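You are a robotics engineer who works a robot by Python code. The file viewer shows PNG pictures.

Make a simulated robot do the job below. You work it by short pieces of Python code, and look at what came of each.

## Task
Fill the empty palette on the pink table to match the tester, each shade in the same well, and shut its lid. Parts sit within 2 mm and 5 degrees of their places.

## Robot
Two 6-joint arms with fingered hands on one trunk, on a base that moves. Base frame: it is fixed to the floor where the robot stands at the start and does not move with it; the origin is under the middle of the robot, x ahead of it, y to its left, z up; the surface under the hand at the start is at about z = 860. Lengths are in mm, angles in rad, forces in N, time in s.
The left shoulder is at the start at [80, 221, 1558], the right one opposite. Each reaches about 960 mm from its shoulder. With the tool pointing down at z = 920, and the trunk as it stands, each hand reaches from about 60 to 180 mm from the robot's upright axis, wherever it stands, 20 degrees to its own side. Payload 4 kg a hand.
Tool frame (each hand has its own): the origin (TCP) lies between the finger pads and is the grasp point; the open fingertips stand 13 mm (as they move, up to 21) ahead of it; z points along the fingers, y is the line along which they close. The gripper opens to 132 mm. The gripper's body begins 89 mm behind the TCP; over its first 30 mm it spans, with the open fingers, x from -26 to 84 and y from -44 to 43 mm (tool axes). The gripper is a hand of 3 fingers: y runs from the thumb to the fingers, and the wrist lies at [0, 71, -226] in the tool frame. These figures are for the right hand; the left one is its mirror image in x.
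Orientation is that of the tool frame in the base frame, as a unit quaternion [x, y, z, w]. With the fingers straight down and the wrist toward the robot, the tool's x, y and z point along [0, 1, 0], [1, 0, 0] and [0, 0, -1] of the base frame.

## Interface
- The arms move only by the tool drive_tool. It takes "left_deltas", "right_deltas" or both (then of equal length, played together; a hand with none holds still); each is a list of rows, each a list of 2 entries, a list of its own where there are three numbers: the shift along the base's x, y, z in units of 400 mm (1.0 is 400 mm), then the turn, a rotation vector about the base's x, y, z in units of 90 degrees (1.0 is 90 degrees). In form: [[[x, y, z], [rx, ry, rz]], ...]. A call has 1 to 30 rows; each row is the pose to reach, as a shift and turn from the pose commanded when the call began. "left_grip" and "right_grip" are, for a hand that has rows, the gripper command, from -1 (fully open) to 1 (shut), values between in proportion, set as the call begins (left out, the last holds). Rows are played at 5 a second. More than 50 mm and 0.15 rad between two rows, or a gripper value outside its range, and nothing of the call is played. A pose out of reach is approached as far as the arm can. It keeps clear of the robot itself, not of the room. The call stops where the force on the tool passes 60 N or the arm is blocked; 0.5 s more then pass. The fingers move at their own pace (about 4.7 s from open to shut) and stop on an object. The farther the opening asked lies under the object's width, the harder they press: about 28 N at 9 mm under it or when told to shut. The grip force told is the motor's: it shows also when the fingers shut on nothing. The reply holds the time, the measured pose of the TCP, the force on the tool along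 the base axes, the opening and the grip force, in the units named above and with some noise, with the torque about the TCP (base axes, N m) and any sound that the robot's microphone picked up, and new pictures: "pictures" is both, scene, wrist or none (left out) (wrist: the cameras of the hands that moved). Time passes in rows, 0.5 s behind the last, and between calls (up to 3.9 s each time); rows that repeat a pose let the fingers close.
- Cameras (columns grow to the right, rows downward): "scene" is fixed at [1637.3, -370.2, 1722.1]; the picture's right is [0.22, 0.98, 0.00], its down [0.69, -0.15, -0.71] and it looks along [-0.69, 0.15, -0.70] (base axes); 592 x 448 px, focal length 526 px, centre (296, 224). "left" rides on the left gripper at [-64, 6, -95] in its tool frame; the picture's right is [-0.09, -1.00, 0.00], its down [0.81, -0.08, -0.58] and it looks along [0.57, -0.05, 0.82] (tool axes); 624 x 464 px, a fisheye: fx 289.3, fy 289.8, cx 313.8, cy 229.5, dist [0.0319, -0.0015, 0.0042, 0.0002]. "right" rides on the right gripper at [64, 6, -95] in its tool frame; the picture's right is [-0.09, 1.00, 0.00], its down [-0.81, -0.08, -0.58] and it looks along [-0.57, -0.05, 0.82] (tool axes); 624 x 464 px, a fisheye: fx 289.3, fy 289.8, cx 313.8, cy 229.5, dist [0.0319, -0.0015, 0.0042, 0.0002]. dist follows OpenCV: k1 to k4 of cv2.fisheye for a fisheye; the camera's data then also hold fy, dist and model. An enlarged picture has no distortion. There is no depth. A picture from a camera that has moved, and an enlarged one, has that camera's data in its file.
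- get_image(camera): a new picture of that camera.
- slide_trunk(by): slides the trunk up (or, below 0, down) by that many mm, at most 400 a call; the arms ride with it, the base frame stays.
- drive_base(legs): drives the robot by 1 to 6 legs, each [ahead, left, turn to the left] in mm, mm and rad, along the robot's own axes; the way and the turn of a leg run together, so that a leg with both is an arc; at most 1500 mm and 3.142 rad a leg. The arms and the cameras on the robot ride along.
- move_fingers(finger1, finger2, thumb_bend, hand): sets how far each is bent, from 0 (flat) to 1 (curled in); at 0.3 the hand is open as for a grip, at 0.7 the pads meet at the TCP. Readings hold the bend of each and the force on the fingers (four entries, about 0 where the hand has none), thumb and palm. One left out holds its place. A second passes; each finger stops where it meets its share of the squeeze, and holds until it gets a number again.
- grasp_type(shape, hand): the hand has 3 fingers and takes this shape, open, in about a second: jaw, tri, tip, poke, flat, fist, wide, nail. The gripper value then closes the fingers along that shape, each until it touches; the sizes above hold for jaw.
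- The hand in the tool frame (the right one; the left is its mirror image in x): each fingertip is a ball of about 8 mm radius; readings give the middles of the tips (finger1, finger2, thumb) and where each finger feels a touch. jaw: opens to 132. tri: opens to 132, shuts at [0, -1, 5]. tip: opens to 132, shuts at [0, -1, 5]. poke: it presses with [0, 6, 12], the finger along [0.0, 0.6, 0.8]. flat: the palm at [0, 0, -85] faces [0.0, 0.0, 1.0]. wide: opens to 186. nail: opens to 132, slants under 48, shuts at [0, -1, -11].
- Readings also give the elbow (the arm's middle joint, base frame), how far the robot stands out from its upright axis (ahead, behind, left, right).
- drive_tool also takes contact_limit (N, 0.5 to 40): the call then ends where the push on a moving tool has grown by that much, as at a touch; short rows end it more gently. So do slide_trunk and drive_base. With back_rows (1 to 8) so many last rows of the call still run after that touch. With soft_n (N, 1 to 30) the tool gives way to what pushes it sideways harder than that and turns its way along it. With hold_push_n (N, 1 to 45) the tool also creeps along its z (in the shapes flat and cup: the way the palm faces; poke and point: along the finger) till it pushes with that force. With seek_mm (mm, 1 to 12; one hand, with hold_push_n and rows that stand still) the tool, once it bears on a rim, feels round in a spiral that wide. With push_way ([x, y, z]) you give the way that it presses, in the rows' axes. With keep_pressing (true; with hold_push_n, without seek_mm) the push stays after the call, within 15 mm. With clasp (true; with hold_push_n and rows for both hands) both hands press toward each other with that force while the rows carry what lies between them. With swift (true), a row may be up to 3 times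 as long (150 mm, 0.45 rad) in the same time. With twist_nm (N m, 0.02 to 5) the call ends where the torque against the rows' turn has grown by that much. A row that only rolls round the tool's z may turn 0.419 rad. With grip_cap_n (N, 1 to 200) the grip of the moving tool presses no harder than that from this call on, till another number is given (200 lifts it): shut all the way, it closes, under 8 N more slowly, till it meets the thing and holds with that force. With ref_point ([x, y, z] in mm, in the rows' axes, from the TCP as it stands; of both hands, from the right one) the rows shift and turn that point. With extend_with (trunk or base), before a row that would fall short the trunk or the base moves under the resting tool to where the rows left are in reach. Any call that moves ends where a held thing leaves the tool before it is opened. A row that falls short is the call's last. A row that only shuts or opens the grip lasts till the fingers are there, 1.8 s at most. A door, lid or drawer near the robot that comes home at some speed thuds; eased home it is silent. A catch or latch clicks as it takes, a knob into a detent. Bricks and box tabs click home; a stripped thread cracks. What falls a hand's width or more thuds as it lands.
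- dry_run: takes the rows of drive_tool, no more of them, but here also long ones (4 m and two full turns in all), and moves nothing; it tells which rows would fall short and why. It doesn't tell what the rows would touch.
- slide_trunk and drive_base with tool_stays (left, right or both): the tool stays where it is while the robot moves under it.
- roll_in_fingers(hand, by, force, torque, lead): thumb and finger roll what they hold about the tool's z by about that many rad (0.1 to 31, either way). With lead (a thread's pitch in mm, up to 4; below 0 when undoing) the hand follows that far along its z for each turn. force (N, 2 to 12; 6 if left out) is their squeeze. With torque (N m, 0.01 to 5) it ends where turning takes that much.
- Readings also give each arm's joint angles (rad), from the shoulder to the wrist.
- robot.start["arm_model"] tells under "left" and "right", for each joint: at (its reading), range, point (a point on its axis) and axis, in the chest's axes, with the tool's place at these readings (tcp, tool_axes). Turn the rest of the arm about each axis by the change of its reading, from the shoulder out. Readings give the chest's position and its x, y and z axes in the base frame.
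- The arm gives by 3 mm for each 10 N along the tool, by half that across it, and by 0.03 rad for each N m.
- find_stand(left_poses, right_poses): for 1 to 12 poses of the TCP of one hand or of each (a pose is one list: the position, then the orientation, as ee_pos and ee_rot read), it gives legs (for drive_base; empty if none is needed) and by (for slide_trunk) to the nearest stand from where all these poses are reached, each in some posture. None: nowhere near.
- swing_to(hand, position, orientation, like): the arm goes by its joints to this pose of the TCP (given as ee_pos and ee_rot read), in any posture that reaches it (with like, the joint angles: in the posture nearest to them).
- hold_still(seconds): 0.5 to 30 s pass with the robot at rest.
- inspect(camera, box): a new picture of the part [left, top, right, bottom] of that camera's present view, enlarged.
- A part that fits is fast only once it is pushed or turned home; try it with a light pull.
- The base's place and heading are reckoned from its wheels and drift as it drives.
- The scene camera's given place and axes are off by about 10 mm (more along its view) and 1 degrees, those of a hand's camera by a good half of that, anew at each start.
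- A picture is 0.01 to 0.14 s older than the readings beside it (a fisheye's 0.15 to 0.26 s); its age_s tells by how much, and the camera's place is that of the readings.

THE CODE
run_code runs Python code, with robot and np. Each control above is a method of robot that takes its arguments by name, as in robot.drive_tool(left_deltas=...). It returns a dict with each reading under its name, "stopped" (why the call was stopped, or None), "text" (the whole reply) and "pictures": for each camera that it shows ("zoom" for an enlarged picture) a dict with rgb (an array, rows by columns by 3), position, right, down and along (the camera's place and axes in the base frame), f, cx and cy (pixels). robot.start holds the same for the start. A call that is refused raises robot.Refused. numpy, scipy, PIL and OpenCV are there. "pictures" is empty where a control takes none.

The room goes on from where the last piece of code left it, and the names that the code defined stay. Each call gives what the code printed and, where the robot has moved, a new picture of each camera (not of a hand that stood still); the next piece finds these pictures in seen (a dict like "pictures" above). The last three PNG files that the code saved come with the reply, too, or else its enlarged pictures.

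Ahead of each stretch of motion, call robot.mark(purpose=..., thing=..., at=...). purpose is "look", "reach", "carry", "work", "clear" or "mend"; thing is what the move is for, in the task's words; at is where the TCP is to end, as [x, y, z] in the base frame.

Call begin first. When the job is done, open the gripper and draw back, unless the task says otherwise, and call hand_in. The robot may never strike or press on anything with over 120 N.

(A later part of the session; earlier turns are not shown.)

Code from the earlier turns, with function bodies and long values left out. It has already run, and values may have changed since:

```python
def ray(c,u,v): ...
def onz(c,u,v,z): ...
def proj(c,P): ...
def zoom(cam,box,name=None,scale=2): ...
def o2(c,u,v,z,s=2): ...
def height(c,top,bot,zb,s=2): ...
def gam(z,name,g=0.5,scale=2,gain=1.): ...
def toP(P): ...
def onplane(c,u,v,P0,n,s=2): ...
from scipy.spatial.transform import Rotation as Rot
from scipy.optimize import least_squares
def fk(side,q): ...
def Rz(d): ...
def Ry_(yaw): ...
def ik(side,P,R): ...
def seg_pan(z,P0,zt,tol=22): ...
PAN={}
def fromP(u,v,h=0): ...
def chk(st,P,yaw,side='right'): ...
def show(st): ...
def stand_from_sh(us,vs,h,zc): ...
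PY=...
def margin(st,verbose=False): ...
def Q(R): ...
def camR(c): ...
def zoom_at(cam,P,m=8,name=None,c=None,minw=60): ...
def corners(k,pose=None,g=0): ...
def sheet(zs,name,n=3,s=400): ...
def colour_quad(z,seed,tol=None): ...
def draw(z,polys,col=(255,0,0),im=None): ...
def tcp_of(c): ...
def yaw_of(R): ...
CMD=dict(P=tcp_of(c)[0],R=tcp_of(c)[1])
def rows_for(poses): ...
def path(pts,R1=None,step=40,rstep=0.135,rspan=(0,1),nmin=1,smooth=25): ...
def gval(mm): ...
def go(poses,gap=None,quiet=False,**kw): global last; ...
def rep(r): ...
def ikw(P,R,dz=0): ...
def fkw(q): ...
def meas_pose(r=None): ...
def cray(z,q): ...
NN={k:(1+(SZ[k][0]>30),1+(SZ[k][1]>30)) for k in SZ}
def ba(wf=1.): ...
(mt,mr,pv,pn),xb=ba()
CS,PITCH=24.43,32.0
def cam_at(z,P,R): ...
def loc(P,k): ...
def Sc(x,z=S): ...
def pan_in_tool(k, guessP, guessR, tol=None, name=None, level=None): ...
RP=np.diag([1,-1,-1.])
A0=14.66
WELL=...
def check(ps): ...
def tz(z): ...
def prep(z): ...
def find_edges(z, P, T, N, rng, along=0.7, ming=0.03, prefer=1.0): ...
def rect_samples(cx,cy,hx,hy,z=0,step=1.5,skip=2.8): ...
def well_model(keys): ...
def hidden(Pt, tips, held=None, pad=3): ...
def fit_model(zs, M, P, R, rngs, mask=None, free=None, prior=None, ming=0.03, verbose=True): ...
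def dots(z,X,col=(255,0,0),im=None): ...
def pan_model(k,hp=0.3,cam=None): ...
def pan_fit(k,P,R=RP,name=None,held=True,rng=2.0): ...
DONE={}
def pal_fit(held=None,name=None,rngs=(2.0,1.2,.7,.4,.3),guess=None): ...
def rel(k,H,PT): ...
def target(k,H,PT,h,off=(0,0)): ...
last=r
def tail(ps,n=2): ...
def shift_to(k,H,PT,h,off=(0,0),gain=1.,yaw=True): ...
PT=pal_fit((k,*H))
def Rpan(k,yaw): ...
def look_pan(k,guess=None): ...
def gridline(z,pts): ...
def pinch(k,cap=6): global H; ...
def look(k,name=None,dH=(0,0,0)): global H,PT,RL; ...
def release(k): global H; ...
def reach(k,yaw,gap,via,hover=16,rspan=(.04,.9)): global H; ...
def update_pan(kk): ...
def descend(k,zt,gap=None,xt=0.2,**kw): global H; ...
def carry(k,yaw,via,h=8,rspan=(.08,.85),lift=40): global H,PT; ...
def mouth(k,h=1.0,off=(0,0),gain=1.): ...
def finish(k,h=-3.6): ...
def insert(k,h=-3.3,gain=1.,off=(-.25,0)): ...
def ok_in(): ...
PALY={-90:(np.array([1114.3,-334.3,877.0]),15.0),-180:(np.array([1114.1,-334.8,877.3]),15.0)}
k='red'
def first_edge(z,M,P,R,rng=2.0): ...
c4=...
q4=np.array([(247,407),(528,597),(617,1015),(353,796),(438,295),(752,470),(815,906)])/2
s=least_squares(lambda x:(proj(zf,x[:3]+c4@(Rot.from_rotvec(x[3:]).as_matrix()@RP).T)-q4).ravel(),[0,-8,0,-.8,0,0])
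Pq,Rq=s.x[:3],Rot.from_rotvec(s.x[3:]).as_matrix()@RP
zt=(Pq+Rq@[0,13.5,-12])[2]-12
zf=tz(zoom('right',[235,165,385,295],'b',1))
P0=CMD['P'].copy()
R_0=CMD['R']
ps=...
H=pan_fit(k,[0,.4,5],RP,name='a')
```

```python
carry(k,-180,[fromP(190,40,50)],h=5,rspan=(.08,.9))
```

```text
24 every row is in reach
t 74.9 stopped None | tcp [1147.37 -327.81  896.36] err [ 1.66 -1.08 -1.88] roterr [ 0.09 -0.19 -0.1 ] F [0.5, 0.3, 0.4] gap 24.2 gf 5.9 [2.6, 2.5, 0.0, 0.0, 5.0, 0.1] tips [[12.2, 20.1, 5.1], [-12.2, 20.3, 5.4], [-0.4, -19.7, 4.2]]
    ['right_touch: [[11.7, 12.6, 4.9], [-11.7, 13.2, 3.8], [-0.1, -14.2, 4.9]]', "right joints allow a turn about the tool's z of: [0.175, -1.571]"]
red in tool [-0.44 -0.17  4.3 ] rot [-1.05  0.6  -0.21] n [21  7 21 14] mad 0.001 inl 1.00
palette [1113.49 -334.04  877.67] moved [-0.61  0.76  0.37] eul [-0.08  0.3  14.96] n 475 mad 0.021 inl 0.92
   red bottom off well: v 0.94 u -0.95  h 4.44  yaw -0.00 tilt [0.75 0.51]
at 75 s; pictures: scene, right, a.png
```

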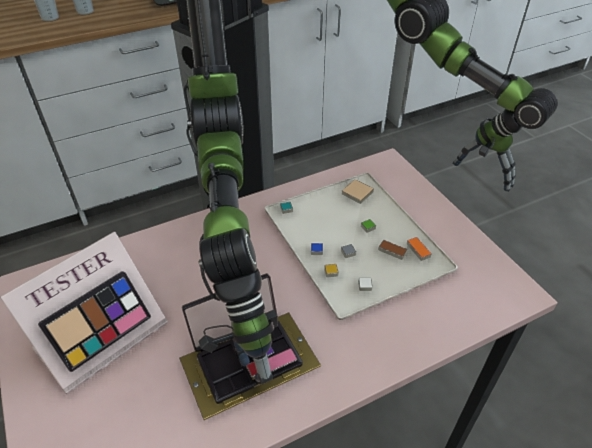

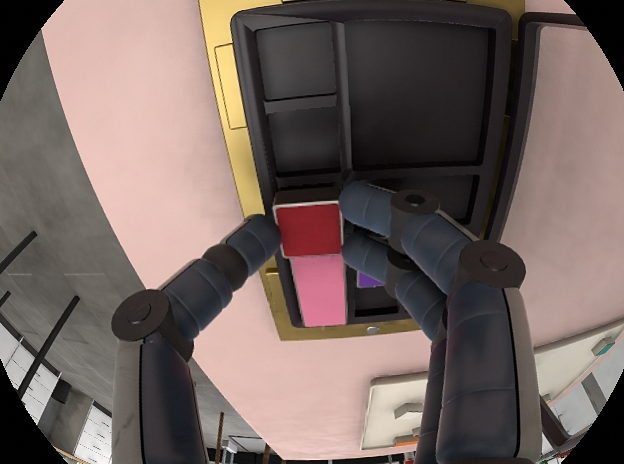

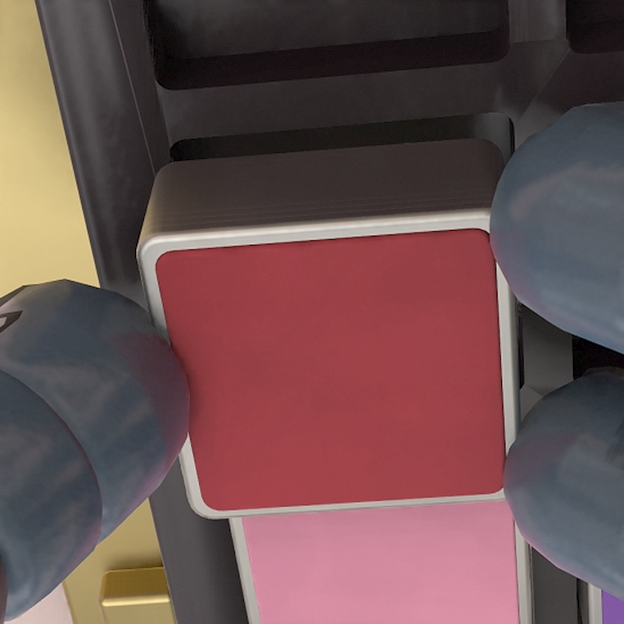

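```python
mouth(k,h=1.0,off=(.45,-.8))
if np.abs(RL[2][:2]).max()<1.0:
    insert(k,h=-2.5,gain=.9)
```

```text
t 75.8 stopped None | tcp [1146.65 -326.01  893.48] err [ 1.47  0.71 -1.32] roterr [ 0.1  -0.19  0.01] F [0.4, -0.2, -0.1] gap 24.2 gf 6.5 [2.6, 2.6, 0.1, 0.1, 5.0, 0.0] tips [[12.2, 20.1, 5.1], [-12.2, 20.3, 5.4], [-0.4, -19.7, 4.2]]
    ['left_mean force: [0.22, -0.5, 0.05]', 'right_mean force: [0.06, 0.23, -0.13]', 'right_touch: [[12.1, 12.9, 5.4], [-11.7, 12.8, 5.4], [-0.1, -13.7, 5.4]]', "right joints allow a turn about the tool's z of: [0.175, -1.571]"]
red in tool [-0.37 -0.13  4.15] rot [-1.05  0.58 -0.21] n [21  7 21 13] mad 0.001 inl 1.00
palette [1114.05 -334.78  877.04] moved [ 0.57 -0.75 -0.64] eul [-0.07  0.3  14.96] n 497 mad 0.024 inl 0.92
   red bottom off well: v 0.06 u 0.01  h 1.78  yaw 0.00 tilt [0.75 0.51]
t 77.8 stopped None | tcp [1145.13 -327.07  889.07] err [ 0.22 -0.28 -1.45] roterr [ 0.11 -0.3  -0.09] F [0.6, 0.1, -0.3] gap 24.2 gf 6.2 [2.4, 2.5, 0.0, 0.0, 4.7, 0.1] tips [[12.2, 20.1, 5.1], [-12.2, 20.3, 5.4], [-0.4, -19.7, 4.2]]
    ['right_touch: [[12.0, 13.3, 5.4], [-11.9, 13.8, 4.4], [0.5, -13.3, 4.6]]', "right joints allow a turn about the tool's z of: [0.175, -1.571]"]
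red in tool [-0.37 -0.01  4.19] rot [-0.81  0.59 -0.21] n [21  8 21 12] mad 0.001 inl 1.00
palette [1113.79 -334.42  876.54] moved [-0.26  0.37 -0.5 ] eul [-0.09  0.22 14.96] n 541 mad 0.023 inl 0.94
   red bottom off well: v -0.11 u -0.42  h -2.09  yaw -0.00 tilt [0.59 0.5 ]
at 78 s; pictures: scene, right, a.png
```

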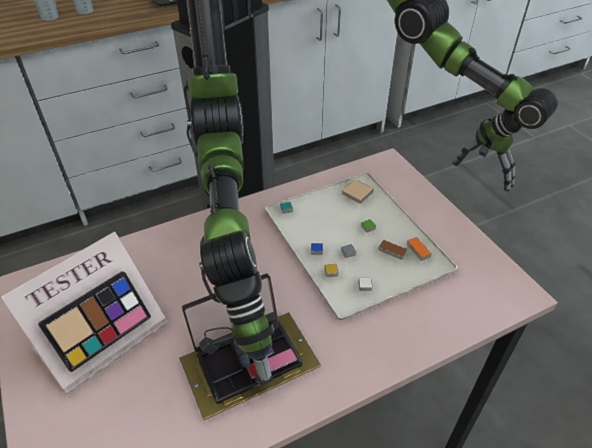

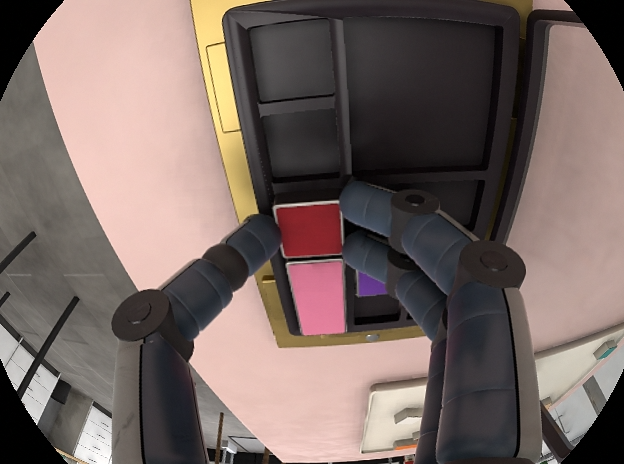

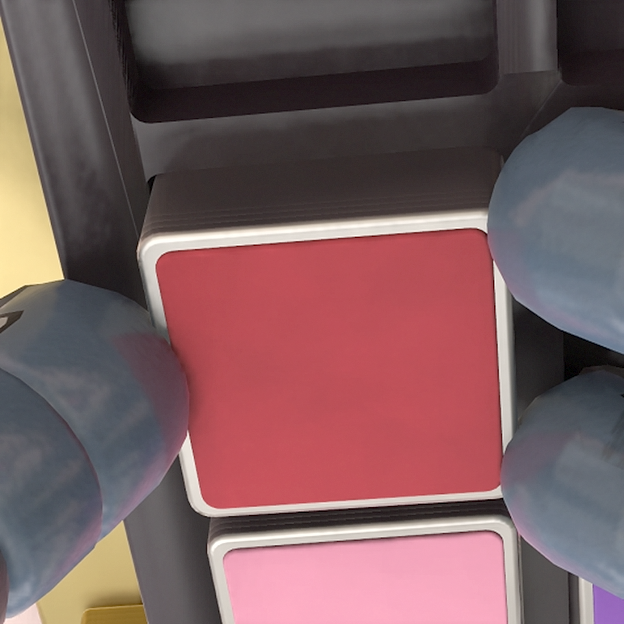

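```python
def release(k,gap=35):
    global H
    robot.mark(purpose='clear',thing=k+' pan',at=CMD['P'].tolist())
    go([(CMD['P'],CMD['R'])],gap=gap+(NN[k][1]-1)*PITCH)
    H=(PT[0]+PT[1]@np.array([WELL[k][1],WELL[k][0],5.75]),H[1])
    look(k)
    if RL[2][2]<-5.7 and abs(RL[2][:2]).max()<1.2: DONE[k]=RL[:2];print('SEATED',k)
release(k,33)
if k in DONE:
    k='teal';reach(k,PAN[k][3],37,[fromP(225,30,46)])
```

```text
t 78.8 stopped None | tcp [1145.53 -327.08  888.77] err [ 0.61 -0.28 -1.75] roterr [ 0.11 -0.29 -0.09] F [-0.3, 0.5, -0.3] gap 32.1 gf 0.0 [0.0, 0.1, 0.0, 0.0, 0.0, 0.0] tips [[12.1, 24.2, 4.6], [-12.4, 23.9, 4.8], [-0.6, -24.7, 4.0]]
    ['left_mean force: [0.11, -0.14, 0.04]', 'right_mean force: [-0.1, 0.0, 0.17]', "right joints allow a turn about the tool's z of: [0.175, -1.571]"]
red in tool [-0.12  0.35  7.9 ] rot [-0.15  0.33 -0.05] n [21 21 21 21] mad 0.001 inl 1.00
palette [1113.82 -334.73  877.11] moved [ 0.04 -0.31  0.57] eul [ 0.02  0.3  14.97] n 548 mad 0.031 inl 0.88
   red bottom off well: v -0.26 u -0.31  h -6.32  yaw -0.18 tilt [-0.14  0.35]
SEATED red
21 right hand would fall short: row 15, 16, 17, 18, 19, 20, 21 (row 15: the arm would meet the robot's body; short by 5.0 mm and 0.017 rad; the last pose is in reach with the trunk moved by 100.0 mm; with extend_with the robot looks for a place from which the rows are in reach)
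Traceback (most recent call last):
  File "code53", line 11, in <module>
    k='teal';reach(k,PAN[k][3],37,[fromP(225,30,46)])
             ~~~~~^^^^^^^^^^^^^^^^^^^^^^^^^^^^^^^^^^^
  File "code38", line 6, in reach
    assert check(ps)
           ~~~~~^^^^
AssertionError
at 79 s; pictures: scene, right, a.png
```

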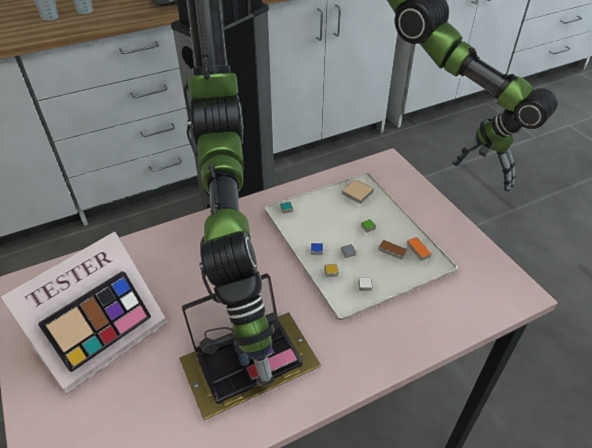

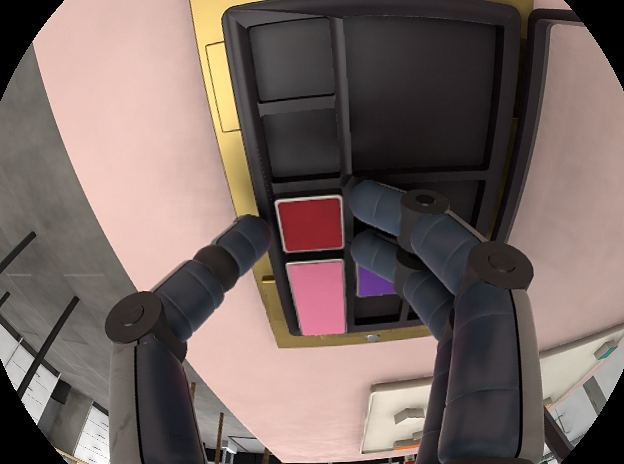

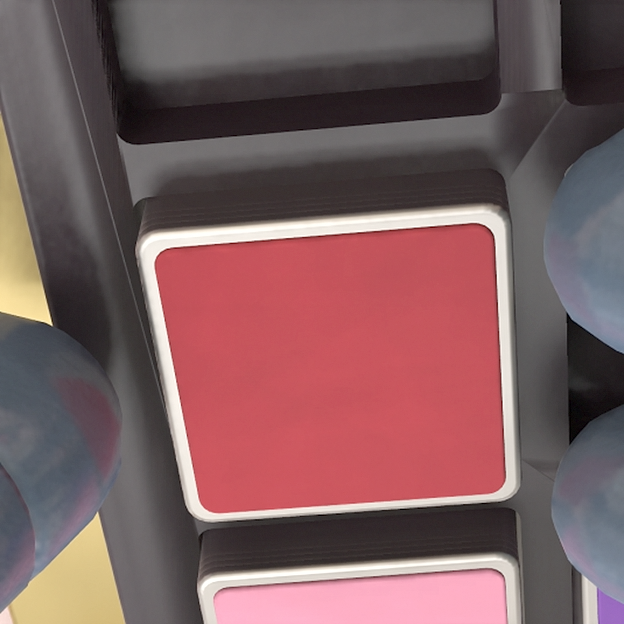

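```python
k='teal';print(PAN[k],toP(PAN[k][:3]),last['trunk travel left (down, up)'])
for dz in (0,30,50,70,90,110):
    for hh in (5,22,36):
        Pt=PAN[k][:3]+[0,0,hh-dz];ps=path([CMD['P']+[0,0,34],fromP(225,30,46),Pt],Ry_(PAN[k][3]),step=44,rspan=(.04,.9))
        print(dz,hh,ikw(*ps[-1])[0][:4],robot.dry_run(right_deltas=rows_for(ps))['text'].split('\n')[0][:150])
for dz in (0,50,80,100):
    print(dz,[ikw(fromP(*WELL[w],12),Ry_(A0+y),dz) for w,y in [('teal',-180),('yellow',-180),('beige',-90)]])
```

```text
[ 719.31 -183.46  877.55  -87.1 ] [ 244.47 -344.02    1.55] [-728.0, 112.0]
0 5 [ 0.32 -0.53  0.    2.14] right hand would fall short: row 16, 17, 18 (row 16: the arm would meet the robot's body; short by 25.0 mm and 0.0 rad; the last pose is in reach with
0 22 [ 0.32 -0.53  0.    2.19] right hand would fall short: row 16, 17, 18 (row 16: the arm would meet the robot's body; short by 23.0 mm and 0.0 rad; the last pose is in reach with
0 36 [ 0.32 -0.53  0.    2.23] right hand would fall short: row 16, 17, 18 (row 16: the arm would meet the robot's body; short by 23.0 mm and 0.0 rad; no clear posture reaches the l
30 5 [ 0.32 -0.52  0.    2.05] right hand would fall short: row 16, 17, 18 (row 16: the arm would meet the robot's body; short by 24.0 mm and 0.0 rad; the last pose is in reach with
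30 22 [ 0.32 -0.53  0.    2.1 ] right hand would fall short: row 16, 17, 18 (row 16: the arm would meet the robot's body; short by 25.0 mm and 0.0 rad; the last pose is in reach with
30 36 [ 0.32 -0.53  0.    2.14] right hand would fall short: row 16, 17, 18 (row 16: the arm would meet the robot's body; short by 25.0 mm and 0.0 rad; the last pose is in reach with
50 5 [ 0.32 -0.51  0.    1.98] right hand would fall short: row 16, 17, 18 (row 16: the arm would meet the robot's body; short by 22.0 mm and 0.0 rad; the last pose is in reach with
50 22 [ 0.32 -0.52  0.    2.04] right hand would fall short: row 16, 17, 18 (row 16: the arm would meet the robot's body; short by 24.0 mm and 0.0 rad; the last pose is in reach with
50 36 [ 0.32 -0.52  0.    2.08] right hand would fall short: row 16, 17, 18 (row 16: the arm would meet the robot's body; short by 24.0 mm and 0.0 rad; the last pose is in reach with
70 5 [ 0.32 -0.5   0.    1.92] right hand would fall short: row 17, 18, 19 (row 17: the arm would meet the robot's body; short by 22.0 mm and 0.0 rad; the last pose is in reach with
70 22 [ 0.32 -0.51  0.    1.97] right hand would fall short: row 16, 17, 18 (row 16: the arm would meet the robot's body; short by 21.0 mm and 0.0 rad; the last pose is in reach with
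70 36 [ 0.32 -0.52  0.    2.02] right hand would fall short: row 16, 17, 18 (row 16: the arm would meet the robot's body; short by 22.0 mm and 0.0 rad; the last pose is in reach with
90 5 [ 0.32 -0.48  0.    1.85] right hand would fall short: row 17, 18, 19 (row 17: the arm would meet the robot's body; short by 18.0 mm and 0.0 rad; the last pose is in reach with
90 22 [ 0.32 -0.5   0.    1.9 ] right hand would fall short: row 17, 18, 19 (row 17: the arm would meet the robot's body; short by 22.0 mm and 0.0 rad; the last pose is in reach with
90 36 [ 0.32 -0.5   0.    1.95] right hand would fall short: row 16, 17, 18 (row 16: the arm would meet the robot's body; short by 21.0 mm and 0.0 rad; the last pose is in reach with
110 5 [ 0.32 -0.46  0.    1.77] right hand would fall short: row 17, 18, 19 (row 17: the arm would meet the robot's body; short by 13.0 mm and 0.0 rad; the last pose is in reach with
110 22 [ 0.32 -0.48  0.    1.84] right hand would fall short: row 17, 18, 19 (row 17: the arm would meet the robot's body; short by 18.0 mm and 0.0 rad; the last pose is in reach with
110 36 [ 0.32 -0.49  0.    1.88] right hand would fall short: row 17, 18, 19 (row 17: the arm would meet the robot's body; short by 21.0 mm and 0.0 rad; the last pose is in reach with
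0 [(array([ 0.77,  0.45,  0.  ,  1.1 ,  0.29, -0.91,  2.68]), np.float64(650.5544503057731)), (array([ 0.82,  0.5 ,  0.  ,  1.04,  0.33, -0.91,  2.61]), np.float64(660.6408031048139)), (array([ 0.89,  0.68,  0.  ,  0.72,  0.61, -1.74,  1.09]), np.float64(698.0548334360118))]
50 [(array([ 0.77,  0.49,  0.  ,  0.89,  0.34, -0.75,  2.61]), np.float64(679.6343042869809)), (array([ 0.82,  0.54,  0.  ,  0.81,  0.39, -0.74,  2.52]), np.float64(689.2951442969791)), None]
80 [(array([ 0.77,  0.54,  0.  ,  0.72,  0.39, -0.63,  2.54]), np.float64(698.2204723139029)), (array([ 0.82,  0.61,  0.  ,  0.6 ,  0.47, -0.61,  2.42]), np.float64(707.6275394796652)), None]
100 [(array([ 0.77,  0.6 ,  0.  ,  0.55,  0.46, -0.53,  2.46]), np.float64(711.0446760680023)), None, None]
at 79 s; pictures: scene
```

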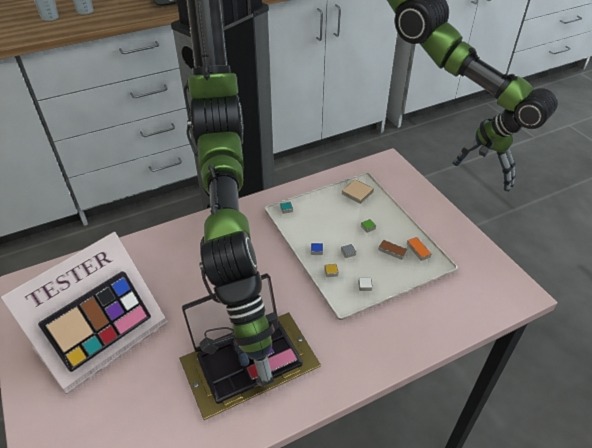

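```python
step_=45*np.array([np.cos(np.radians(-112)),np.sin(np.radians(-112)),0])
for w,y in [('teal',-180),('yellow',-180),('beige',-90),('brown',-90),('blue',-90)]: print(w,ikw(fromP(*WELL[w],12)-step_,Ry_(A0+y)))
for w in ('beige','brown','yellow','white','blue'): print(w,ikw(PAN[w][:3]-step_,Ry_(14.24+PY[w])))
Pt=PAN[k][:3]+[0,0,26]-step_
ps=tail(path([CMD['P']+[0,0,34],fromP(215,30,46),Pt+[0,0,12],Pt],Ry_(PAN[k][3]),step=44,rspan=(.04,.9),smooth=45),1)
okm=check(ps+[(Pt+step_*.2-[0,0,22],ps[-1][1])])
if okm:
    robot.mark(purpose='reach',thing='teal pan',at=(PAN[k][:3]+[0,0,5]).tolist())
    go(ps,gap=37)
    b0=np.array(last['robot x, y, heading']);lg=Rz(-np.degrees(b0[2]))@step_
    r=robot.drive_base(legs=[[float(lg[0]),float(lg[1]),0.]]);last=r
    b1=np.array(r['robot x, y, heading']);dR=Rz(np.degrees(b1[2]-b0[2]))
    CMD['P']=np.r_[b1[:2],0]+dR@(CMD['P']-np.r_[b0[:2],0]);CMD['R']=dR@CMD['R'];print(b0,b1);rep(r)
    H=look_pan(k)
```

```text
teal (array([ 0.69,  0.5 ,  0.  ,  1.03,  0.24, -0.86,  2.77]), np.float64(662.320941369639))
yellow (array([ 0.74,  0.54,  0.  ,  0.97,  0.28, -0.86,  2.69]), np.float64(670.5100057971556))
beige (array([ 0.81,  0.73,  0.  ,  0.63,  0.63, -1.66,  1.12]), np.float64(705.4702723122451))
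brown (array([ 0.74,  0.64,  0.  ,  0.8 ,  0.66, -1.68,  1.23]), np.float64(690.5307502357272))
blue (array([ 0.64,  0.5 ,  0.  ,  1.03,  0.68, -1.69,  1.36]), np.float64(662.3246135658309))
beige (array([-0.3 , -0.03,  0.  ,  1.72,  0.66, -1.48,  1.88]), np.float64(526.5087640196363))
brown (array([ 0.  ,  0.46,  0.  ,  1.07,  0.69, -1.63,  1.43]), np.float64(655.9258069179893))
yellow (array([ 0.28,  0.13,  0.  ,  1.54,  0.63, -1.35,  2.  ]), np.float64(568.7515175705315))
white (array([ 0.2 ,  0.31,  0.  ,  1.29,  0.57, -1.18,  2.15]), np.float64(618.8127342139446))
blue (array([ 0.23, -0.08,  0.  ,  1.78,  0.55, -1.26,  2.2 ]), np.float64(512.2889132412889))
19 every row is in reach
t 83.1 stopped None | tcp [ 736.24 -141.09  902.91] err [ 0.07  0.64 -0.64] roterr [ 0.19 -0.09 -0.3 ] F [-0.3, -0.1, -0.5] gap 36.1 gf 0.0 [0.1, 0.0, 0.0, 0.1, 0.0, 0.0] tips [[11.8, 26.0, 4.2], [-11.6, 26.2, 5.5], [-0.8, -25.9, 3.6]]
    ["right joints allow a turn about the tool's z of: [0.698, -0.873]"]
[ 344.8  -187.7     0.66] [ 329.6  -235.9     0.66]
t 84.9 stopped None | tcp [ 722.3  -181.6   902.41] err [ 1.66  5.6  -1.14] roterr [ 0.19 -0.   -0.7 ] F [0.2, -0.8, -0.5] gap 36.1 gf 0.0 [0.0, 0.0, 0.0, 0.0, 0.0, 0.1] tips [[11.8, 26.0, 4.2], [-11.6, 26.2, 5.5], [-0.8, -25.9, 3.6]]
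teal in tool [-0.33 -1.38 26.48] rot [-0.2   0.21 -0.75] n [21 21 21 21] mad 0.002 inl 1.00
at 85 s; pictures: scene, right, left, a.png
```

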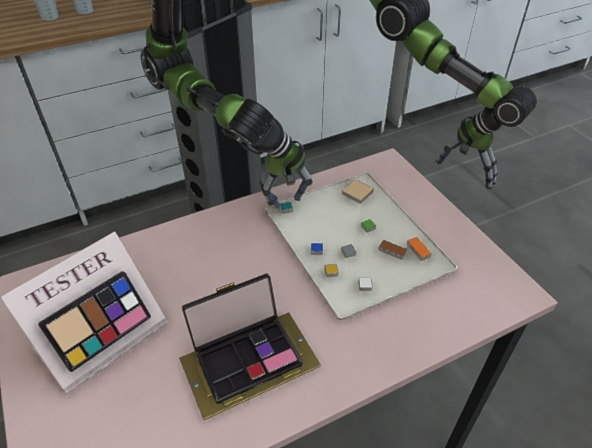

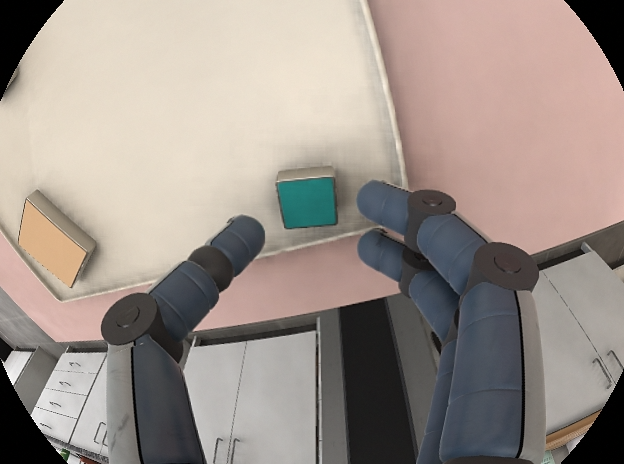

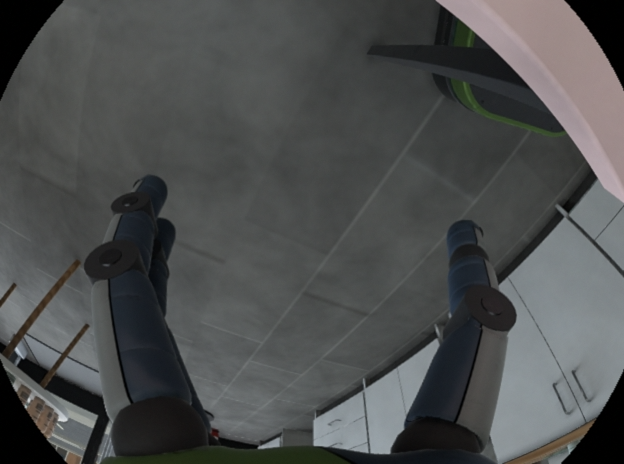

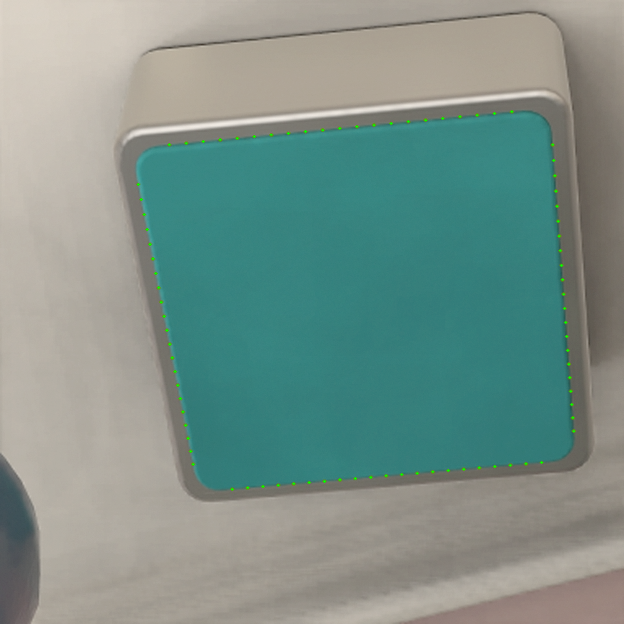

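```python
CMD['P']=PAN['teal'][:3]+[0,0,26];CMD['R']=Ry_(PAN['teal'][3])
try:
    Bq=pan_fit('beige',CMD['R'].T@(PAN['beige'][:3]-CMD['P'])+[0,-1.4,.5],CMD['R'].T@Rz(PAN['beige'][3]),rng=3)
    d_t=CMD['R']@(Bq[0]-H[0]);d_m=PAN['beige'][:3]-PAN['teal'][:3];print(d_t,d_m,np.degrees(np.arctan2(d_t[1],d_t[0])-np.arctan2(d_m[1],d_m[0])))
except Exception as ex: print(ex)
CMD['P']=CMD['P']+[.6,-2.2,0]
descend(k,5.2,xt=.9)
if not last['stopped'] and 3.3<H[0][2]<5.7 and abs(H[0][0])<1.1: pinch(k)
```

```text
beige in tool [ -14.05 -190.46   27.55] rot [ -0.11  -0.14 -36.17] n [53 53 53 53] mad 0.007 inl 1.00
[-23.26 188.14  -1.07] [-21.53 186.43   0.  ] 0.45858857662166225
t 86.1 stopped None | tcp [ 720.78 -181.22  881.42] err [ 2.16  3.32 -0.86] roterr [ 0.18  0.01 -0.29] F [0.1, -0.1, 0.2] gap 36.1 gf 0.1 [0.0, 0.0, 0.0, 0.0, 0.1, 0.0] tips [[11.8, 26.0, 4.2], [-11.6, 26.2, 5.5], [-0.8, -25.9, 3.6]]
    ["right joints allow a turn about the tool's z of: [0.698, -0.873]"]
teal in tool [-0.95  2.01  4.69] rot [-0.12  0.24 -0.73] n [21 21 21 21] mad 0.004 inl 1.00
t 87.4 stopped None | tcp [ 720.8  -181.23  881.51] err [ 2.17  3.31 -0.77] roterr [ 0.17 -0.   -0.29] F [-0.3, 0.1, -0.5] gap 24.1 gf 5.8 [2.6, 2.8, 0.0, 0.0, 5.3, 0.0] tips [[11.8, 20.5, 5.9], [-11.5, 21.3, 5.0], [-0.1, -19.5, 4.0]]
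    ['left_mean force: [0.14, 0.02, -0.13]', 'right_mean force: [-0.16, 0.12, 0.06]', 'right_touch: [[12.5, 14.8, 4.7], [-11.6, 14.9, 5.6], [-0.5, -11.5, 4.6]]', "right joints allow a turn about the tool's z of: [0.698, -0.873]"]
teal in tool [-1.07  1.14  4.25] rot [1.07 0.47 0.14] n [21 12 21 11] mad 0.003 inl 1.00
at 87 s; pictures: scene, right, a.png
```

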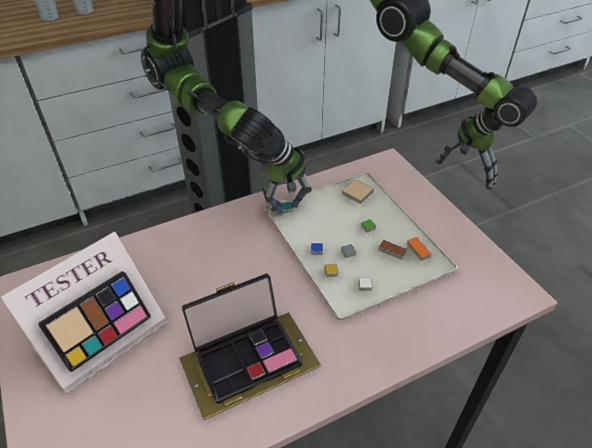

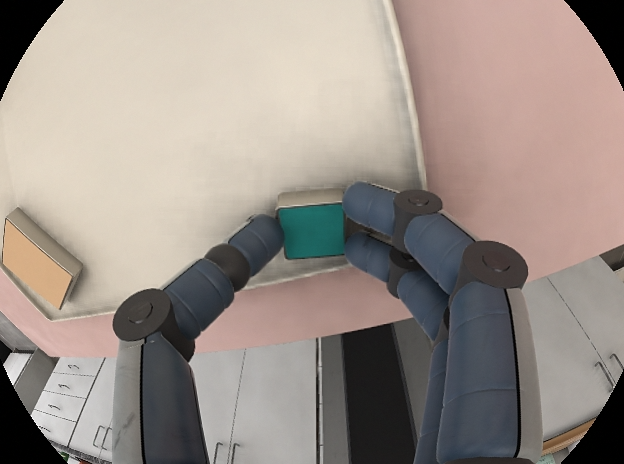

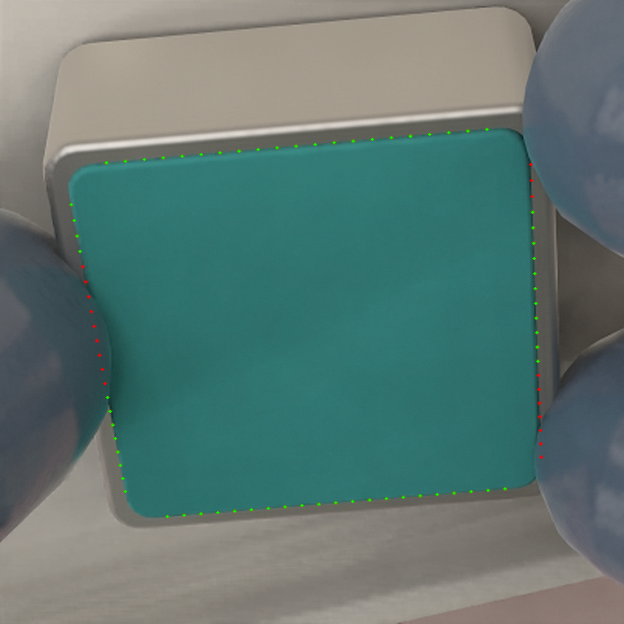

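```python
CMD['P']=CMD['P']+[1.0,2.3,0]
carry(k,-180,[fromP(215,45,50)],h=8,rspan=(.2,.92),lift=34)
```

```text
23 every row is in reach
t 93.0 stopped None | tcp [1155.13 -359.51  900.12] err [ 0.47 -1.35 -1.43] roterr [-0.16 -0.03  0.02] F [-0.2, 0.7, 1.1] gap 23.2 gf 5.8 [2.5, 3.0, 0.0, 0.0, 5.5, 0.1] tips [[11.6, 19.3, 5.0], [-11.8, 20.6, 5.6], [0.3, -19.9, 4.1]]
    ['left_mean force: [-0.21, 0.09, -0.02]', 'right_mean force: [0.13, 0.19, 0.15]', 'right_touch: [[11.8, 14.3, 5.1], [-11.9, 13.9, 5.0], [0.3, -13.2, 6.2]]', "right joints allow a turn about the tool's z of: [0.175, -1.396]"]
teal in tool [-1.05  0.38  4.56] rot [-0.59  0.42  0.27] n [20 10 21  9] mad 0.001 inl 1.00
palette [1114.84 -333.43  877.44] moved [0.74 1.37 0.14] eul [ 0.13 -0.18 14.91] n 599 mad 0.026 inl 0.85
   teal bottom off well: v -0.36 u -1.18  h 7.52  yaw -0.03 tilt [0.78 0.55]
at 93 s; pictures: scene, right, a.png
```

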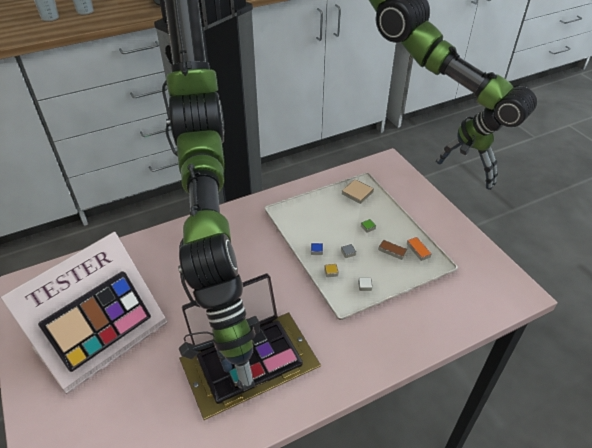

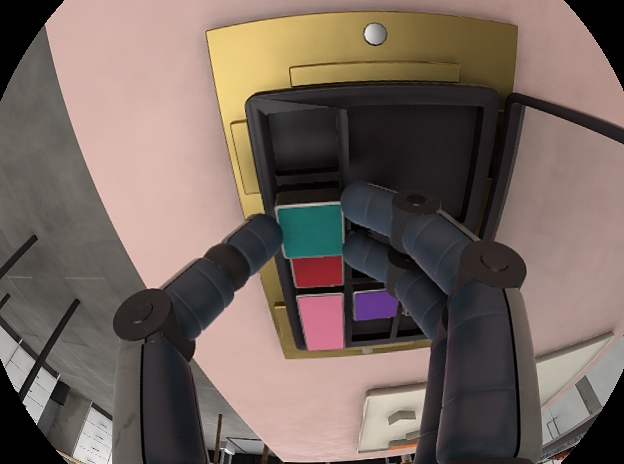

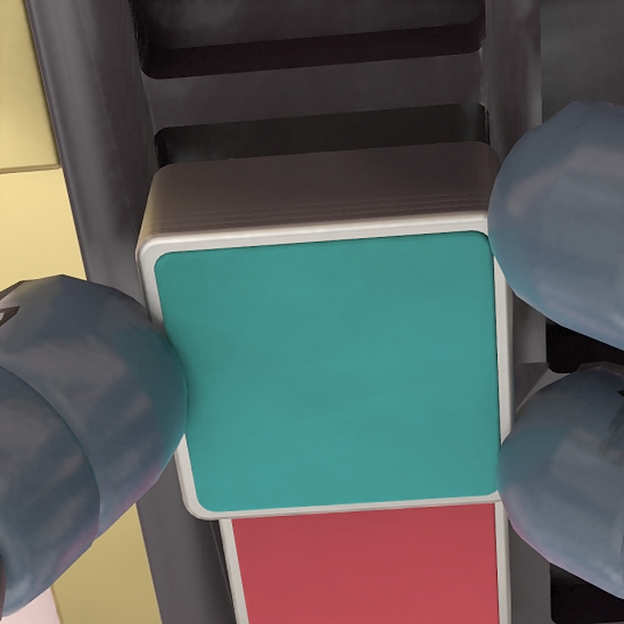

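```python
def put(k,off=(.2,-.7),h=-3.3,gap=35):
    mouth(k,h=1.0,off=off)
    if np.abs(RL[2][:2]).max()<1.3:
        insert(k,h=h,gain=.9)
        if ok_in(): release(k,gap)
put(k)
```

```text
t 93.9 stopped None | tcp [1155.8  -356.78  893.46] err [ 0.7   0.75 -1.57] roterr [-0.21 -0.08 -0.06] F [0.6, 0.6, -0.2] gap 23.2 gf 6.0 [2.5, 2.9, 0.0, 0.0, 5.5, 0.1] tips [[11.6, 19.3, 5.0], [-11.8, 20.6, 5.6], [0.3, -19.9, 4.1]]
    ['left_mean force: [0.47, 0.13, -0.08]', 'right_mean force: [-0.06, -0.51, 0.17]', 'right_touch: [[12.4, 14.6, 5.4], [-10.6, 13.8, 5.5], [0.6, -12.5, 5.6]]', "right joints allow a turn about the tool's z of: [0.175, -1.222]"]
teal in tool [-1.05  0.38  4.56] rot [-0.59  0.42  0.27] n [20 10 21  9] mad 0.001 inl 1.00
palette [1114.74 -334.1   876.33] moved [-0.1  -0.67 -1.11] eul [ 0.16 -0.1  14.92] n 637 mad 0.031 inl 0.86
   teal bottom off well: v 0.45 u -0.08  h 2.18  yaw -0.05 tilt [0.69 0.58]
t 95.7 stopped None | tcp [1154.59 -356.96  889.74] err [0.12 0.67 0.19] roterr [-0.12 -0.14  0.03] F [-0.4, -0.4, 2.2] gap 23.2 gf 6.1 [2.8, 3.4, 0.0, 0.0, 8.3, 0.1] tips [[11.6, 19.3, 5.0], [-11.8, 20.6, 5.6], [0.3, -19.9, 4.1]]
    ['right_touch: [[11.9, 13.5, 4.6], [-11.7, 13.7, 5.1], [0.1, -14.7, 8.0]]', "right joints allow a turn about the tool's z of: [0.175, -1.222]"]
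teal in tool [-1.05  0.53  4.54] rot [-0.36  0.32  0.31] n [20 11 21  9] mad 0.001 inl 1.00
palette [1114.69 -333.97  876.1 ] moved [-0.05  0.13 -0.23] eul [ 0.15 -0.14 14.92] n 699 mad 0.030 inl 0.82
   teal bottom off well: v -0.27 u -0.13  h -3.08  yaw -0.08 tilt [0.5  0.47]
t 96.7 stopped None | tcp [1155.51 -356.35  888.95] err [ 1.04  1.28 -0.6 ] roterr [-0.24  0.03  0.03] F [-0.1, -0.2, 0.9] gap 33.9 gf 0.1 [0.1, 1.1, 0.0, 0.1, 0.1, 0.0] tips [[11.6, 25.0, 5.6], [-12.9, 24.5, 4.9], [0.0, -25.9, 4.1]]
    ['left_mean force: [-0.17, -0.01, 0.15]', 'right_mean force: [0.14, -0.27, 1.46]', 'right_touch: [-, [-16.0, 25.1, 14.2], -]', "right joints allow a turn about the tool's z of: [0.175, -1.222]"]
teal in tool [-0.99  0.46  7.08] rot [0.11 0.13 1.22] n [21 21 21 21] mad 0.002 inl 1.00
palette [1114.56 -334.31  876.81] moved [-0.13 -0.34  0.71] eul [ 0.11 -0.23 14.91] n 708 mad 0.029 inl 0.81
   teal bottom off well: v 0.10 u 0.14  h -6.41  yaw -0.98 tilt [0.12 0.24]
SEATED teal
at 97 s; pictures: scene, right, a.png
```

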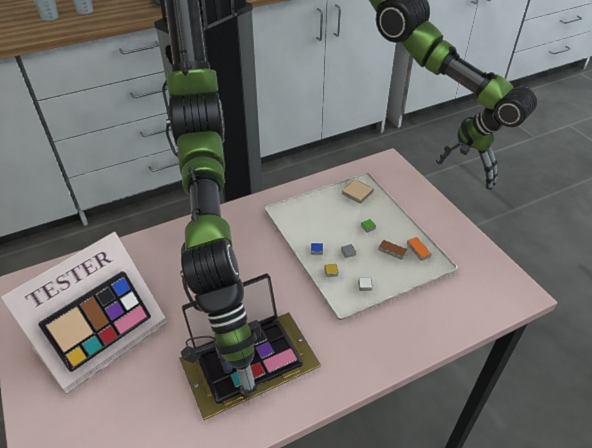

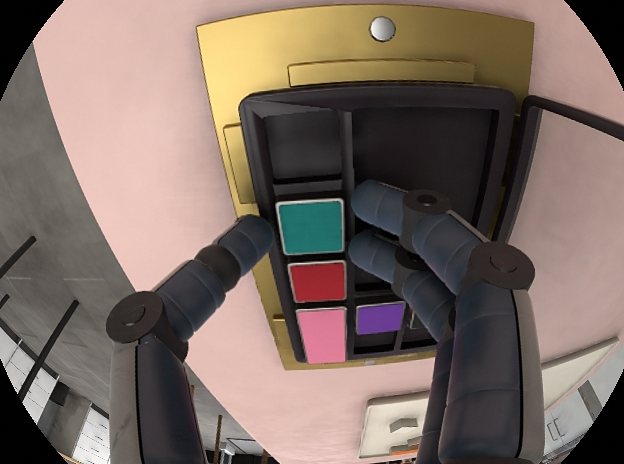

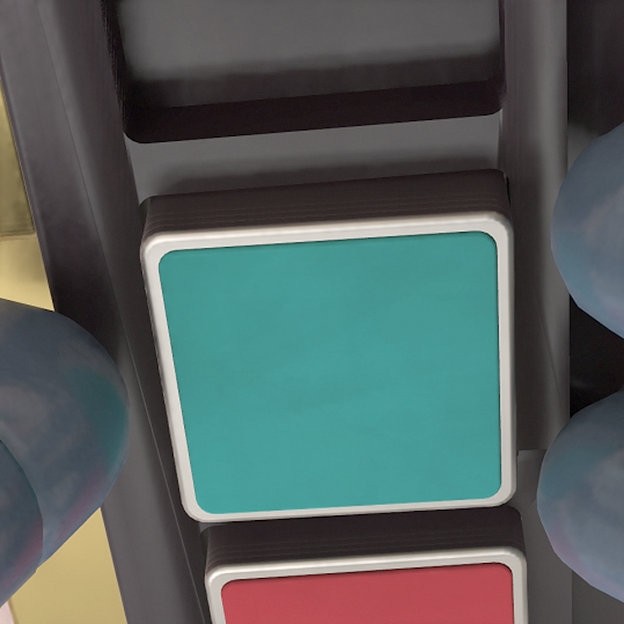

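```python
def refit_done(PT,ks):
    out={}
    for kk in ks:
        p,r_=DONE[kk]
        try:
            P,R=pan_fit(kk,PT[0]+PT[1]@p,PT[1]@r_,rng=1.0);pl=PT[1].T@(P-PT[0]);cl=PT[1].T@(mt-PT[0]);w=np.array([WELL[kk][1],WELL[kk][0],0])
            print('    was',p-w,'now',pl-w,'at z=6:',cl+(pl-cl)*(6-cl[2])/(pl[2]-cl[2])-w,'z=5.7:',cl+(pl-cl)*(5.7-cl[2])/(pl[2]-cl[2])-w);out[kk]=(pl,PT[1].T@R)
        except Exception as ex: print(kk,'fail')
    return out
_=refit_done(PT,['purple','pink','red'])
PALY[-180]=(np.array([1114.7,-334.1,877.0]),14.92);PALY[-90]=(np.array([1114.9,-333.8,876.8]),14.95)
k='yellow';reach(k,PAN[k][3]-180,37,[fromP(200,35,46)])
```

```text
purple in tool [-65.72  32.32   7.03] rot [  0.29  -0.13 -91.  ] n [21 21 20 21] mad 0.005 inl 1.00
    was [-0.16  0.12  5.65] now [-0.01  0.8   5.65] at z=6: [0.08 0.32 6.  ] z=5.7: [0.   0.73 5.7 ]
pink in tool [-82.55  -0.02   7.66] rot [ 0.1  -0.35  0.05] n [21 53 21 53] mad 0.008 inl 0.99
    was [0.07 0.08 5.87] now [0.26 1.75 4.86] at z=6: [0.19 0.02 6.  ] z=5.7: [0.21 0.47 5.7 ]
red in tool [-32.62   0.73   7.  ] rot [0.1  0.06 0.36] n [21 21 21 21] mad 0.001 inl 1.00
    was [-0.29 -0.24  5.68] now [-0.28 -0.18  5.61] at z=6: [-0.3  -0.57  6.  ] z=5.7: [-0.29 -0.27  5.7 ]
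17 every row is in reach
t 100.8 stopped None | tcp [ 936.18 -126.3   895.86] err [ 0.66  1.86 -1.69] roterr [ 0.19 -0.34 -0.25] F [-0.7, -0.2, 0.3] gap 37.2 gf 0.1 [0.1, 0.0, 0.0, 0.0, 0.1, 0.0] tips [[13.0, 26.3, 5.2], [-12.0, 26.7, 4.5], [0.1, -27.7, 3.9]]
    ["right joints allow a turn about the tool's z of: [0.873, -1.047]"]
yellow in tool [ 1.96  0.56 20.51] rot [-0.07  0.19 -0.34] n [21 21 21 21] mad 0.003 inl 1.00
at 101 s; pictures: scene, right, a.png
```

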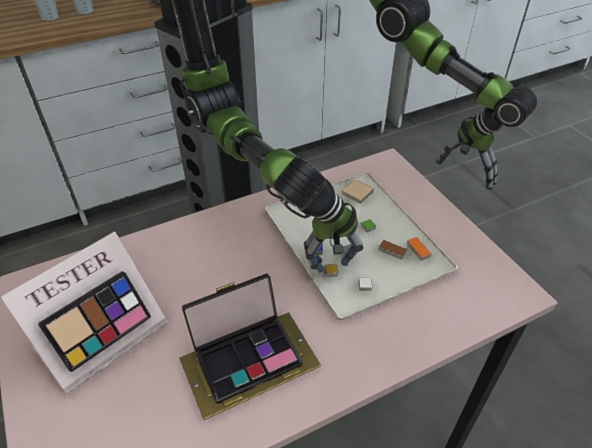

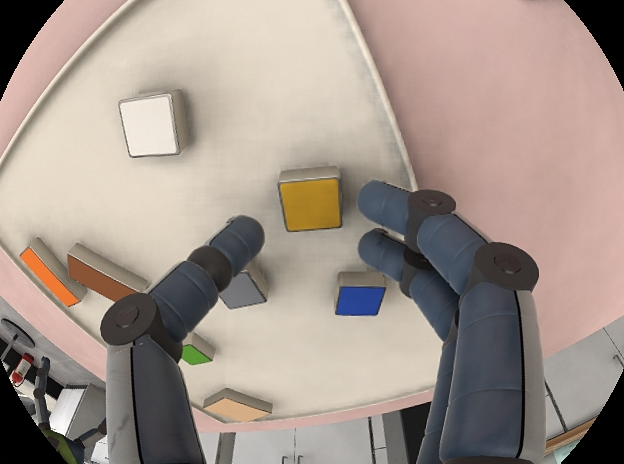

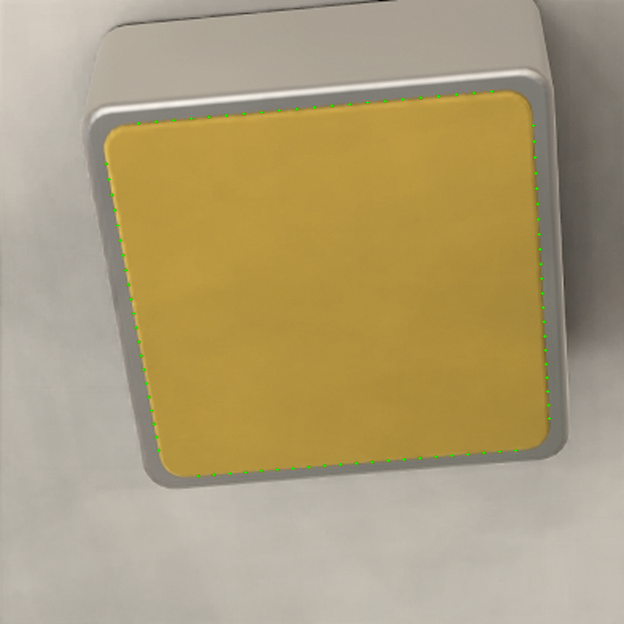

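```python
CS=24.385
for kk,cv in dict(black=(1,0),purple=(1,0),pink=(0,-1),red=(0,-1),teal=(0,-1)).items():
    p,r_=DONE[kk];dz=6-p[2];ya=Rot.from_matrix(r_).as_euler('zyx',degrees=True)[0]
    DONE[kk]=(p+dz*np.array([.69*cv[0],.69*cv[1],1]),Rz(ya));print(kk,DONE[kk][0])
H=pan_fit(k,*H)
update_pan('white');update_pan('blue')
def pick(k,zt=4.9,xt=1.1):
    descend(k,zt,xt=xt)
    if not last['stopped'] and 3.0<H[0][2]<5.5 and abs(H[0][0])<(1.1 if NN[k][0]==1 else 3):
        pinch(k);ff=last['right_finger forces'];return min(ff[:2])>1.5 and H[0][2]<5.3
    return False
if pick(k): carry(k,-180,[fromP(200,45,50)],h=5,rspan=(.12,.9),lift=34)
```

```text
black [-31.82  32.06   6.  ]
purple [ 0.09 32.12  6.  ]
pink [32.07 47.99  6.  ]
red [31.71 -0.46  6.  ]
teal [ 32.12 -32.09   6.  ]
yellow in tool [ 2.08  0.54 20.37] rot [-0.06  0.19 -0.33] n [20 20 20 20] mad 0.003 inl 1.00
white in tool [ 47.69 -64.86  21.15] rot [ -0.05  -0.47 -83.22] n [20 20 20 20] mad 0.004 inl 1.00
white [988.65 -67.67 877.3   78.25] [ 1.55  0.26 -0.25  0.37]
blue in tool [-64.26  22.39  20.29] rot [  0.08  -0.19 -81.13] n [20 20 20 20] mad 0.002 inl 1.00
blue [ 869.56 -144.9   877.3    76.16] [ 1.86 -1.16 -0.25  0.31]
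t 102.0 stopped None | tcp [ 937.13 -128.86  880.28] err [ 0.7   0.12 -1.81] roterr [ 0.09 -0.31 -0.25] F [0.2, 0.1, -0.3] gap 37.2 gf 0.1 [0.1, 0.0, 0.1, 0.0, 0.1, 0.0] tips [[13.0, 26.3, 5.2], [-12.0, 26.7, 4.5], [0.1, -27.7, 3.9]]
    ["right joints allow a turn about the tool's z of: [0.873, -1.047]"]
yellow in tool [-0.41 -0.82  4.14] rot [-0.13  0.02 -0.33] n [20 20 20 20] mad 0.006 inl 1.00
t 103.1 stopped None | tcp [ 937.23 -128.66  880.08] err [ 0.8   0.32 -2.01] roterr [ 0.09 -0.31 -0.25] F [0.3, 1.0, -0.1] gap 24.3 gf 5.6 [2.5, 3.1, 0.1, 0.1, 5.5, 0.1] tips [[12.0, 20.7, 5.4], [-11.9, 19.9, 5.2], [0.0, -20.5, 3.7]]
    ['left_mean force: [0.18, 0.06, 0.21]', 'right_mean force: [-0.04, 0.04, 0.11]', 'right_touch: [[12.4, 15.3, 4.6], [-10.7, 14.2, 5.5], [-0.1, -12.8, 4.0]]', "right joints allow a turn about the tool's z of: [0.873, -1.047]"]
yellow in tool [-0.23  0.41  3.33] rot [1.3  0.36 1.73] n [20 12 20 11] mad 0.006 inl 1.00
18 every row is in reach
t 107.9 stopped None | tcp [1162.61 -386.63  896.08] err [ 0.06  1.18 -1.24] roterr [-0.19 -0.06 -0.16] F [-0.2, 0.0, -0.1] gap 23.6 gf 5.4 [2.6, 2.5, 0.0, 0.0, 5.1, 0.1] tips [[11.0, 20.4, 4.4], [-11.8, 18.7, 4.7], [0.0, -20.5, 3.7]]
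    ['right_touch: [[11.5, 13.6, 5.0], [-10.9, 12.4, 5.0], [-0.1, -14.5, 3.9]]', "right joints allow a turn about the tool's z of: [0.175, -1.047]"]
yellow in tool [-0.09 -0.04  3.09] rot [-0.17  0.26  1.49] n [20 10 19  9] mad 0.002 inl 1.00
palette [1114.27 -334.64  877.57] moved [-0.43 -0.54  0.57] eul [ 0.04 -0.01 15.06] n 841 mad 0.024 inl 0.99
   yellow bottom off well: v 0.82 u 0.15  h 4.71  yaw 0.11 tilt [0.18 0.31]
at 108 s; pictures: scene, right, a.png
```

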